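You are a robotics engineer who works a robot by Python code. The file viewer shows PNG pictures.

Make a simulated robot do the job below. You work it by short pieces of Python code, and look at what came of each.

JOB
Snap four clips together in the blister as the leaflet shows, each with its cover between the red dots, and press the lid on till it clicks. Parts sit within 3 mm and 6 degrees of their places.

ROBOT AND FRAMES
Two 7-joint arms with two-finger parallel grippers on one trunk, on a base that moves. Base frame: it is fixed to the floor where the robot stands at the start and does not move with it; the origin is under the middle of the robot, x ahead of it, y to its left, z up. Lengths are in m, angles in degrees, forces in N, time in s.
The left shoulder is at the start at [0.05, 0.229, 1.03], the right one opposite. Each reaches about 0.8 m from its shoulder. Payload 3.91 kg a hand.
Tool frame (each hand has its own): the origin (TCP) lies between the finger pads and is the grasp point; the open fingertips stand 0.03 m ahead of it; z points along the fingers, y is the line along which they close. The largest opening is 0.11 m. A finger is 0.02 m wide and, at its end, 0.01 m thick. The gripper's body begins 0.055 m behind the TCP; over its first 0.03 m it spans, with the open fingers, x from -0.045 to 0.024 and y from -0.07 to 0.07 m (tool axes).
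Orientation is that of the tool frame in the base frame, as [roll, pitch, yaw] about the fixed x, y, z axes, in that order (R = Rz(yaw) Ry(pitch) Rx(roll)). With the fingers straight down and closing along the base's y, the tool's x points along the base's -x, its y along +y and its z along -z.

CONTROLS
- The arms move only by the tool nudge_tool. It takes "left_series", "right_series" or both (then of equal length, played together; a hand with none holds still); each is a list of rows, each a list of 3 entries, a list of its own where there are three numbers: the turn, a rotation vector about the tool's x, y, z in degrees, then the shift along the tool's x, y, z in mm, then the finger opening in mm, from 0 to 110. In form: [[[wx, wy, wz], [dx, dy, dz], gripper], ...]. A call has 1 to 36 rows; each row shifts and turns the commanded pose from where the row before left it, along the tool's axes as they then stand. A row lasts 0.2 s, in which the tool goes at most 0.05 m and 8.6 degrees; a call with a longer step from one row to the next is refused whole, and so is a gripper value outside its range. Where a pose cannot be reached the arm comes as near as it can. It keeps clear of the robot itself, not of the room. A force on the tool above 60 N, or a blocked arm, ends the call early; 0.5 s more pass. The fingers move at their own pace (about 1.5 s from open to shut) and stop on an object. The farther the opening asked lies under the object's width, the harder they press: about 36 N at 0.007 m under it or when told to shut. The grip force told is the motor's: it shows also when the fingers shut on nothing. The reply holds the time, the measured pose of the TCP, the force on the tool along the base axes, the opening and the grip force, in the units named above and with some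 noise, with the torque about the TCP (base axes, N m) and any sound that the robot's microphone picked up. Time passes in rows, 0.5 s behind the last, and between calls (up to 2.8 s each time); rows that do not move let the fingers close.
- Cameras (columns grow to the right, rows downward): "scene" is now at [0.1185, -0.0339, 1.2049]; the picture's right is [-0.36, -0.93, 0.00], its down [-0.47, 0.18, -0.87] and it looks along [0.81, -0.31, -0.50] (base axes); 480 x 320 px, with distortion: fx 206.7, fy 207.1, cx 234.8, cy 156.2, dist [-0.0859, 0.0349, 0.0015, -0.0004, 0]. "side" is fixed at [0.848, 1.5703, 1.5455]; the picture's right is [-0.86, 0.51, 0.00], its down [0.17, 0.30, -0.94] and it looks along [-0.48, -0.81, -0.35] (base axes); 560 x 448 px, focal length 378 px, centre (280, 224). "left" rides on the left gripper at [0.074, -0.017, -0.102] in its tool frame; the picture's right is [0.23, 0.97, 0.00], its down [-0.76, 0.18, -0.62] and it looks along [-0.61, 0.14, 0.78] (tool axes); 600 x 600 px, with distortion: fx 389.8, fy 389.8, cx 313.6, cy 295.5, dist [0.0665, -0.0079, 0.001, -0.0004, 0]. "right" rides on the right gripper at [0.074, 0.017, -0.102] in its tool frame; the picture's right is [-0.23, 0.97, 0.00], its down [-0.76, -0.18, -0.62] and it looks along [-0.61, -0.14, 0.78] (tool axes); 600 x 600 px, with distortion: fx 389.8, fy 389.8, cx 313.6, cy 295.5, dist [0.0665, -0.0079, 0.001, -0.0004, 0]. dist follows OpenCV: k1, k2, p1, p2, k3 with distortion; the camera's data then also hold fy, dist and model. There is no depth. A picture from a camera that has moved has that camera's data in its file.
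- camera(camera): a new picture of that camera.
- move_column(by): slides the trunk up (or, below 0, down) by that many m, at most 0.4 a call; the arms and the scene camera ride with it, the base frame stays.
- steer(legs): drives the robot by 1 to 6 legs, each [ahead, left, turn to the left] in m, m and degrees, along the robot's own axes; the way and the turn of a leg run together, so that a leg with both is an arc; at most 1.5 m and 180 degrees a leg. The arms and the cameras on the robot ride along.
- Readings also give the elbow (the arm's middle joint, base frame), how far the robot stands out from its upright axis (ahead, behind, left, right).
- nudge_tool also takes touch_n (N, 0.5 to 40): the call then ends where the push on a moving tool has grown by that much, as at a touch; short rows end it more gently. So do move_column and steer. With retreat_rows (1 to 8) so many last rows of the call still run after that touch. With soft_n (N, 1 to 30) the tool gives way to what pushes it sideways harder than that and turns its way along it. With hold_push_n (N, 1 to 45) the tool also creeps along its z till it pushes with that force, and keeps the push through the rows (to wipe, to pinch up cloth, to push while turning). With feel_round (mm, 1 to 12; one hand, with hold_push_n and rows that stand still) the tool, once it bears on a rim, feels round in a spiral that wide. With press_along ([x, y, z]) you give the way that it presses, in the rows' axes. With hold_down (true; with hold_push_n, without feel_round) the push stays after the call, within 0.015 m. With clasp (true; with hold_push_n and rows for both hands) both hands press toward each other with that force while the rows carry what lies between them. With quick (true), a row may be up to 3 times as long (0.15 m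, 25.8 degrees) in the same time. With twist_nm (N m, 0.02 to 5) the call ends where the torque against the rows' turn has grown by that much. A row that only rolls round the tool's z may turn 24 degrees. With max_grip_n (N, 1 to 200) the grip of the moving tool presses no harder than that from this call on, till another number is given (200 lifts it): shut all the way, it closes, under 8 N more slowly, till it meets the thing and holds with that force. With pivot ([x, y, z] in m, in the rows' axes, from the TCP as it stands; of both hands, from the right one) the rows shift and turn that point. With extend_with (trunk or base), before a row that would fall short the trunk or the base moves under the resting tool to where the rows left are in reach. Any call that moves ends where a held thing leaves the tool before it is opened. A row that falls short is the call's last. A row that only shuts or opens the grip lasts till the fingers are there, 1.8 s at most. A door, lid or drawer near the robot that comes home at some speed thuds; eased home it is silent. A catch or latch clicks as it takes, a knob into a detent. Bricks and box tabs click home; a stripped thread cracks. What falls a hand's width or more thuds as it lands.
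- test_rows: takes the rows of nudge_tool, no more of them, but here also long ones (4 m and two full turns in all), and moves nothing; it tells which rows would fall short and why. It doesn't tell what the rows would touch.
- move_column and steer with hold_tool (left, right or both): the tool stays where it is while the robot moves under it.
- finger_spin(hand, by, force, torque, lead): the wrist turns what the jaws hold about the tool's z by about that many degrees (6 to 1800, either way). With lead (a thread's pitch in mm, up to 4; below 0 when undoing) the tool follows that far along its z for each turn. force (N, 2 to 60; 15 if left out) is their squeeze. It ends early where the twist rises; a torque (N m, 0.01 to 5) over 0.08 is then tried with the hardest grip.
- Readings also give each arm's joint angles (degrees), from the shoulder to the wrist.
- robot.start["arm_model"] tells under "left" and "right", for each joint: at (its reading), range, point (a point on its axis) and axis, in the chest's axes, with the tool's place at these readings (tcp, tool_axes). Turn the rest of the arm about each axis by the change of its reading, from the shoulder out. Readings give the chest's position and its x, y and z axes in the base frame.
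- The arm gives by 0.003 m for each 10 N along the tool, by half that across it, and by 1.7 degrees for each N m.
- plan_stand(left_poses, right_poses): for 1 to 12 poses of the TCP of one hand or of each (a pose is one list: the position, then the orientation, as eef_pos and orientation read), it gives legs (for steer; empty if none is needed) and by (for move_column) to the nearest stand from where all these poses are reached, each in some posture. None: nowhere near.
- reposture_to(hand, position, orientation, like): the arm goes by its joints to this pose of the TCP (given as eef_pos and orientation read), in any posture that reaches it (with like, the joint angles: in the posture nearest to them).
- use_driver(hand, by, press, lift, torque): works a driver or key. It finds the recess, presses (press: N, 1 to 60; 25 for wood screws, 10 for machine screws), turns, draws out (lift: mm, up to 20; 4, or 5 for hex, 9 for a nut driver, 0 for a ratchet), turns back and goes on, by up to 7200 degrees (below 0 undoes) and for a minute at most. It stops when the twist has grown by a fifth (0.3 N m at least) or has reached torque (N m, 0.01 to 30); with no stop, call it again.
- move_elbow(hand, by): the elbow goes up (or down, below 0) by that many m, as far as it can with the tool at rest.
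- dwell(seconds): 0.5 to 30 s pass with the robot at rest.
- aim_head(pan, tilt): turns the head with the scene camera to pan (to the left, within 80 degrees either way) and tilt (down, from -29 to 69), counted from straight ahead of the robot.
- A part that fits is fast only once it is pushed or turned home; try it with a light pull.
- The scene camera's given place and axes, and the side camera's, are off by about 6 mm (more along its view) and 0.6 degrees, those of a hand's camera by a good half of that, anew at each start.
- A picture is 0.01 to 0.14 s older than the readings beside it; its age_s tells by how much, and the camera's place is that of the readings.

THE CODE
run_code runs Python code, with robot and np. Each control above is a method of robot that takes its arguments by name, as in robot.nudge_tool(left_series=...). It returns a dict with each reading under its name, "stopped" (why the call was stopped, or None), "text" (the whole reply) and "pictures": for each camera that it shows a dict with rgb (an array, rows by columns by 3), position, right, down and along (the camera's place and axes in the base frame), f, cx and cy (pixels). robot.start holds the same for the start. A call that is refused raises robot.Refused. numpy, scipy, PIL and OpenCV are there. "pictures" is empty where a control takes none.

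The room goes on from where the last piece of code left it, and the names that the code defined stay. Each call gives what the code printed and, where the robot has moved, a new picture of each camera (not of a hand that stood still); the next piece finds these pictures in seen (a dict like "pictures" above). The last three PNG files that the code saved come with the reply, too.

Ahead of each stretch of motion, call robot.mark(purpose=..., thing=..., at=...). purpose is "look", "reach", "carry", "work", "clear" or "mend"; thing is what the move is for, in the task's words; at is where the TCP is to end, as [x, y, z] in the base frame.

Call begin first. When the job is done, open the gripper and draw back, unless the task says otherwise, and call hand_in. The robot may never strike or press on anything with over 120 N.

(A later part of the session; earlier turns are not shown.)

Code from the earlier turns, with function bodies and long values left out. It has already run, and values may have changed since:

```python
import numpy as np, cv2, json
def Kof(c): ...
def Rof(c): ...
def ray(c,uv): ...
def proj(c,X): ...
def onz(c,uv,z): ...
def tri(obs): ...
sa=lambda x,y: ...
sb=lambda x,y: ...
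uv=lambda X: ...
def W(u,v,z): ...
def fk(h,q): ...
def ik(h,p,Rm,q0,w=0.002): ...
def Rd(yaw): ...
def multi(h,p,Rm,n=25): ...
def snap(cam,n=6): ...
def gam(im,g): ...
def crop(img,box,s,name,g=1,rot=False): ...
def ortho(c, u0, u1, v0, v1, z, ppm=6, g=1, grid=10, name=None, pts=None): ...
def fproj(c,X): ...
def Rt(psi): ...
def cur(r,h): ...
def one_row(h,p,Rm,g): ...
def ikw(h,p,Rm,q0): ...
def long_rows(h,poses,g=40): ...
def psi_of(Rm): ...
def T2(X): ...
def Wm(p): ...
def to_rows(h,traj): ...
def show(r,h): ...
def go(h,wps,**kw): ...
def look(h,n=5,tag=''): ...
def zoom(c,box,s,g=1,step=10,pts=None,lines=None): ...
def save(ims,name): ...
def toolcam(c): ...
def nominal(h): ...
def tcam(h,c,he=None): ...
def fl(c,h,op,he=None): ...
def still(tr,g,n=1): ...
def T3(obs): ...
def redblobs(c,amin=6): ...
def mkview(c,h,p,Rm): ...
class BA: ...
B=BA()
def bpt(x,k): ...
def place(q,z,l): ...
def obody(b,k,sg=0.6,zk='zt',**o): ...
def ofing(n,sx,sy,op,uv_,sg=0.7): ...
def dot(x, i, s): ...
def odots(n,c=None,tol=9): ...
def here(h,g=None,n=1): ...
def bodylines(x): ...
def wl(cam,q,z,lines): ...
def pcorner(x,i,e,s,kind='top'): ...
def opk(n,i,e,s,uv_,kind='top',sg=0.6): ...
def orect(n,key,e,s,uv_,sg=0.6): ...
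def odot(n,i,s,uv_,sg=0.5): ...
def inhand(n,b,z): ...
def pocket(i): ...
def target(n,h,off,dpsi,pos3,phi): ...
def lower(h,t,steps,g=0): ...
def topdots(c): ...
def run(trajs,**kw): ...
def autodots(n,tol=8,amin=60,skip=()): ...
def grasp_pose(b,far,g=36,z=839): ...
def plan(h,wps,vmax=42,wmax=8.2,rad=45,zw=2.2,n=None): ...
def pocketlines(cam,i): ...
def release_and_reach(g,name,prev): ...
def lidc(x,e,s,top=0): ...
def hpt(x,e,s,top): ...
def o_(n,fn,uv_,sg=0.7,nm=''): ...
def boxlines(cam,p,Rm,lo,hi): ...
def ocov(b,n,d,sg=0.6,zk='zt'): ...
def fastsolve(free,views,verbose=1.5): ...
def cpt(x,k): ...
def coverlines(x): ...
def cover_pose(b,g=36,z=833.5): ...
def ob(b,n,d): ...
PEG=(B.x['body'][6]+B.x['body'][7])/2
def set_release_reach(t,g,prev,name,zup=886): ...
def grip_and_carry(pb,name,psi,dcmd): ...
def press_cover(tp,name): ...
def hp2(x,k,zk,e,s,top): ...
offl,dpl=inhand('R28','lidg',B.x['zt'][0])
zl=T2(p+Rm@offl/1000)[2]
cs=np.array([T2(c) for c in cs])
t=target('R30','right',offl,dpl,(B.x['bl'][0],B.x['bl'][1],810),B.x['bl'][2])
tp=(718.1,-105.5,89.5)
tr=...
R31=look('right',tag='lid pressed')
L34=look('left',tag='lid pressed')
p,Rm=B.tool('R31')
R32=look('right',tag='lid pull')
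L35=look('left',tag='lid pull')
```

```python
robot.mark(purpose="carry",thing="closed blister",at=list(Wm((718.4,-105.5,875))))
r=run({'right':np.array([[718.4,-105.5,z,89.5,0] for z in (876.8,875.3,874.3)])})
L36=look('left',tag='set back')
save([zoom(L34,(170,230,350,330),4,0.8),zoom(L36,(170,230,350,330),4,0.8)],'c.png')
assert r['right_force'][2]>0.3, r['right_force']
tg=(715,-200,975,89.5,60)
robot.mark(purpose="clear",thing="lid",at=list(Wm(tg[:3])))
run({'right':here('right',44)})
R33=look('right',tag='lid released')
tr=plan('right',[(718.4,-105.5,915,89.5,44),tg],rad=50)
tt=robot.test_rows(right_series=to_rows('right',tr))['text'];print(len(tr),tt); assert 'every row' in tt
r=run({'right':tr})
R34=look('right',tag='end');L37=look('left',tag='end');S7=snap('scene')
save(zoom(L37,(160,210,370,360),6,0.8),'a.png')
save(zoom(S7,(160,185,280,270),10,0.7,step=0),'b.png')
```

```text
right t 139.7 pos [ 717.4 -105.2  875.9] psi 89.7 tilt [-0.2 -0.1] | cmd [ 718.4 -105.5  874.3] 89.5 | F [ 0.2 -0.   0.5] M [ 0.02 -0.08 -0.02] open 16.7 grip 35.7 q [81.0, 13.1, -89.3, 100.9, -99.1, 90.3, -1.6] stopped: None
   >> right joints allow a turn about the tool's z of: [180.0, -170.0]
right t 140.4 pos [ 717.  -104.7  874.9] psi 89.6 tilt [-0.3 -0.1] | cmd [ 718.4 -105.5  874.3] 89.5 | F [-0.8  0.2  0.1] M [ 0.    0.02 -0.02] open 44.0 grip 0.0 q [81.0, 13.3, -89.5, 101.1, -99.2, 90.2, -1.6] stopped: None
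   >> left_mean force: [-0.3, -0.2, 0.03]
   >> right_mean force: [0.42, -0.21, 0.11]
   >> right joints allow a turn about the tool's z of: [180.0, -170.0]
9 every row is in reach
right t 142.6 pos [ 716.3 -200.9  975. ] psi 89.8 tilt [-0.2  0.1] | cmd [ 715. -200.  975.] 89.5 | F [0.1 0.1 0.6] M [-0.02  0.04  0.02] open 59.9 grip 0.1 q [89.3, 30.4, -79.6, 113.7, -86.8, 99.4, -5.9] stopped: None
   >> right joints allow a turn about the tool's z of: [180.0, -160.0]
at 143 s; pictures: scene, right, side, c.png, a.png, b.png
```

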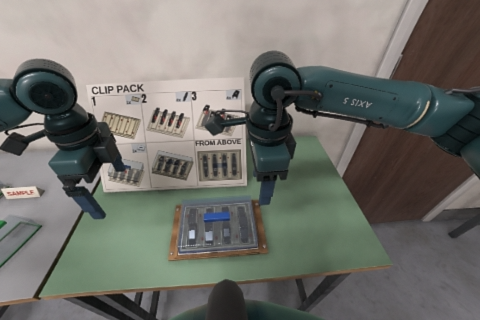

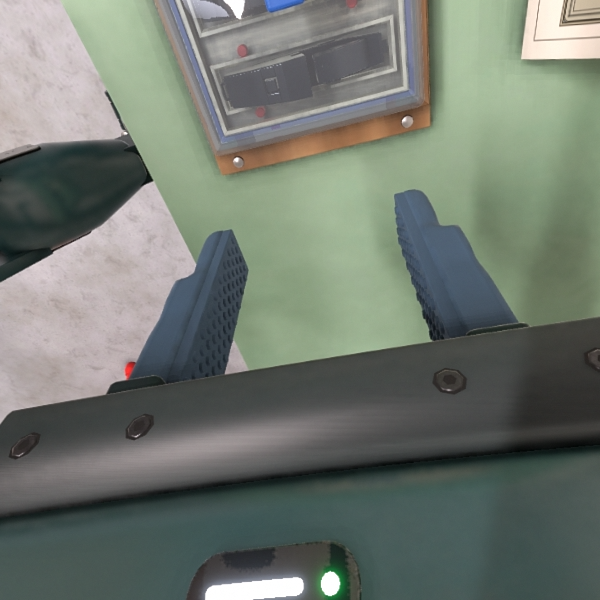

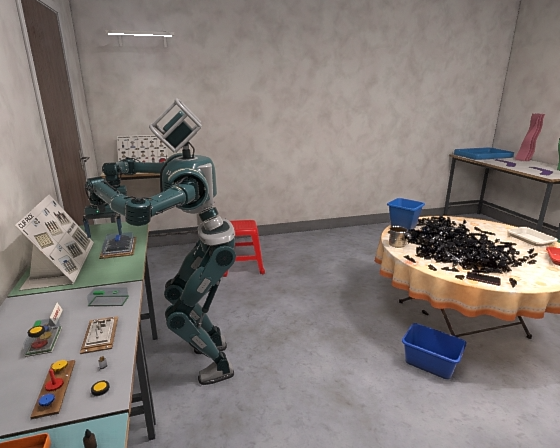

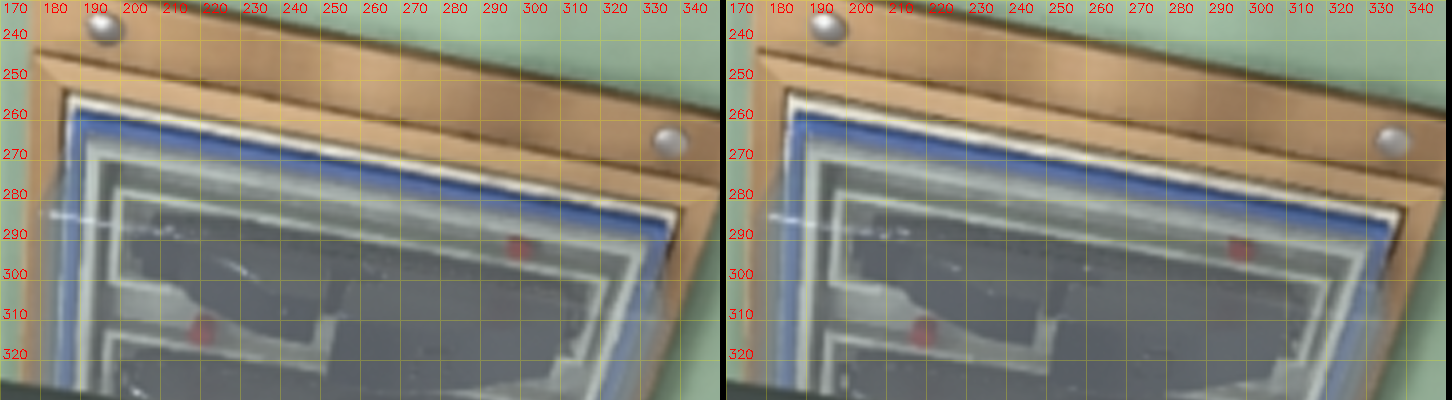

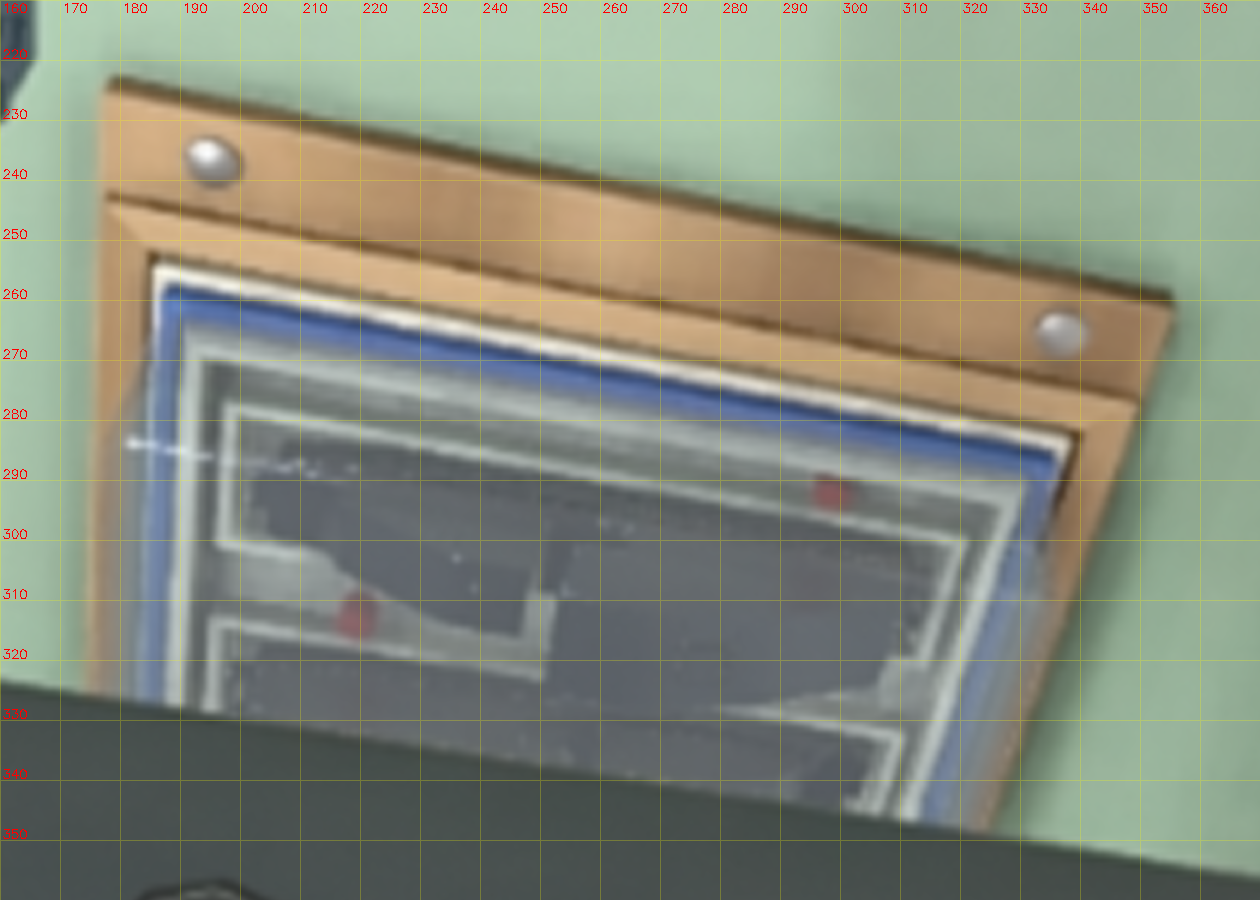

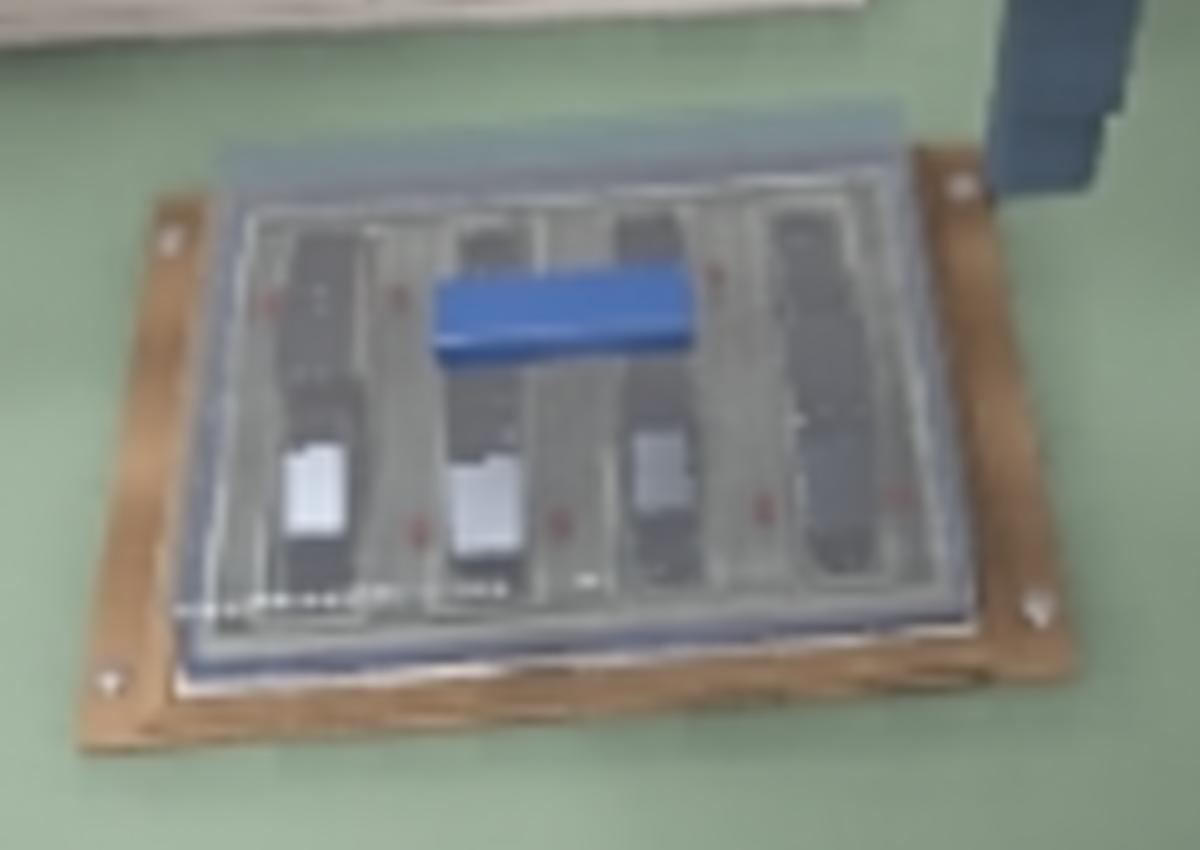

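```python
B.view('R33',R33);B.view('R34',R34)
B.x['vR33']=np.zeros(6)
def ideal(cam):
    L_=[]
    for i in range(4):
        c_,ph=pocket(i);q=(c_[0],c_[1],ph)
        L_+=wl(cam,q,B.x['zs2'][0],bodylines(B.x)[:2])
        pg=place(q,0,(PEG,0,0));L_+=wl(cam,(pg[0],pg[1],ph),B.x['zs2'][0]+B.x['body'][2]+1,coverlines(B.x)[:12])
        L_+=pocketlines(cam,i)[:4]
    return L_
orect('R34','scr',-1,-1,(238,161.7));orect('R34','scr',1,-1,(407,121.7));odot('R34',3,1,(242.3,51));odot('R34',3,-1,(262,112.5))
for a in [(0,1,-1,(433.3,42)),(0,-1,-1,(155.3,116.7)),(1,1,1,(434,86)),(1,1,-1,(435.7,156.7)),(1,-1,1,(171.3,151.5)),(2,1,1,(436.3,187.3)),(3,1,-1,(440.3,302.3))]: opk('R33',*a,sg=1.5)
fastsolve(['vR33','vR34'],['R33','R34'])
def stretch(im): 
    f=im.astype(np.float32);return np.clip((f-70)*1.9,0,255).astype(np.uint8)
c=dict(R33);c['rgbf']=stretch(R33['rgb']);save(zoom(c,(120,0,480,350),3.5,1,step=0,lines=ideal(B.cam('R33'))),'a.png')
c=dict(R34);c['rgbf']=stretch(R34['rgb']);save(zoom(c,(160,0,440,180),5,0.8,step=0,lines=ideal(B.cam('R34'))),'b.png')
```

```text
R34 rms 0.78 [('dot3-1', (-1.8, -0.3))]
R33 rms 0.57 []
at 143 s; pictures: a.png, b.png
```

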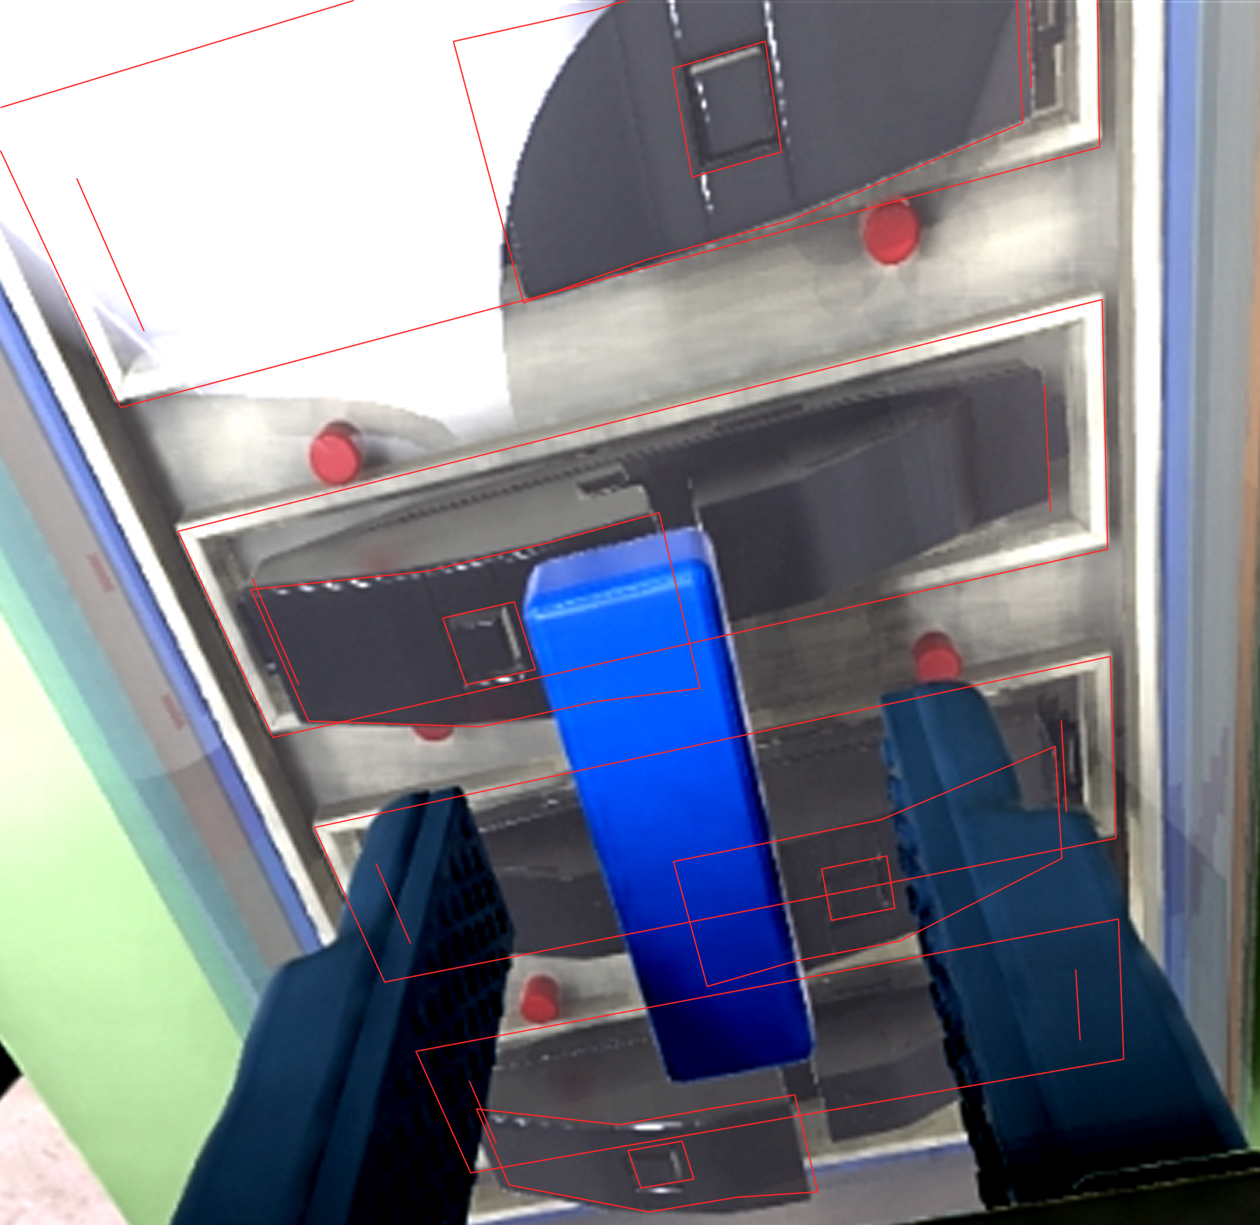

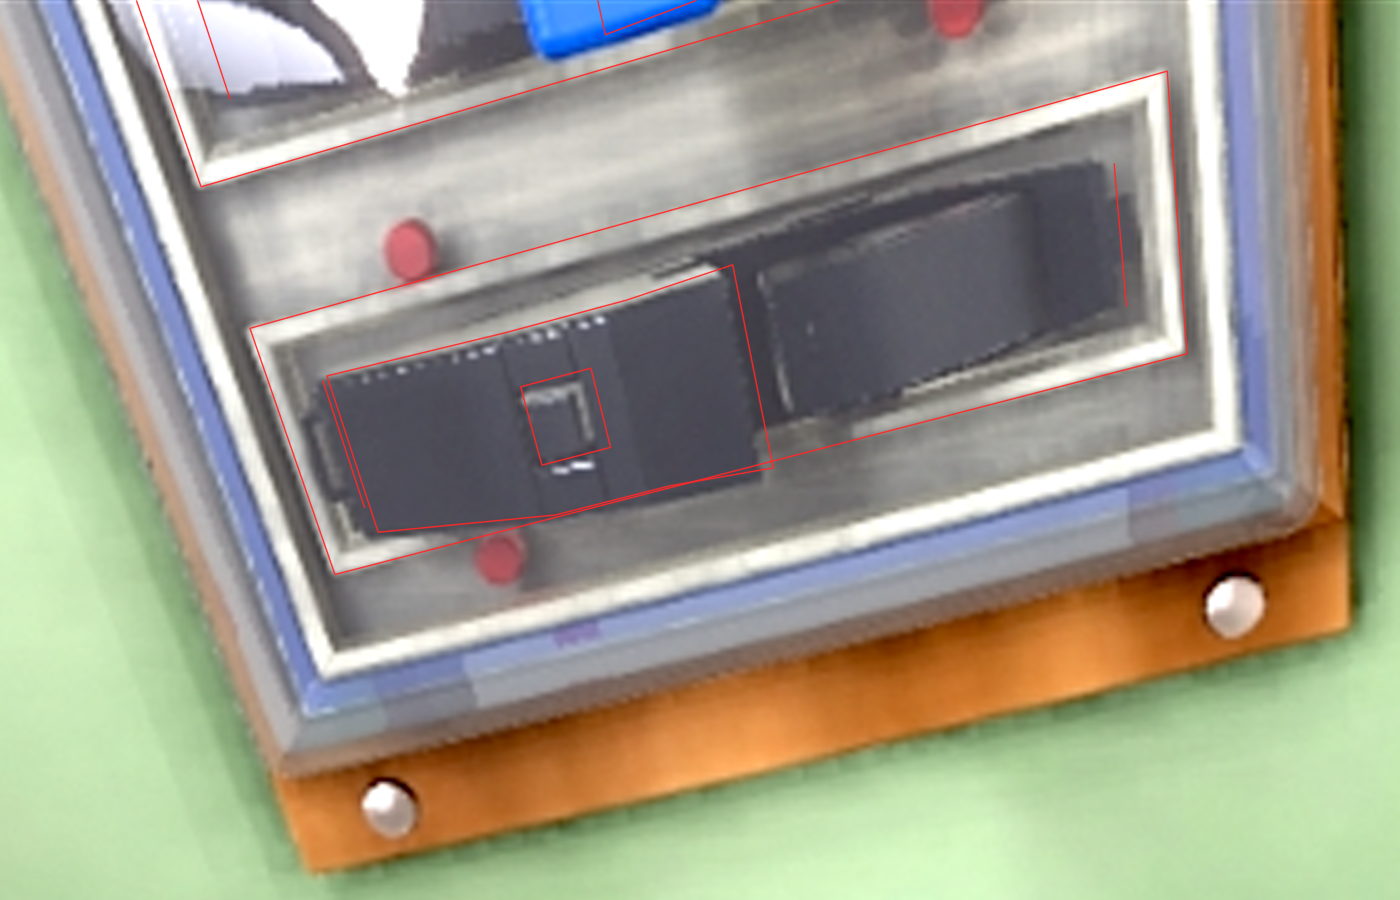

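Request:
hand_in()

```text
Handed in.
```

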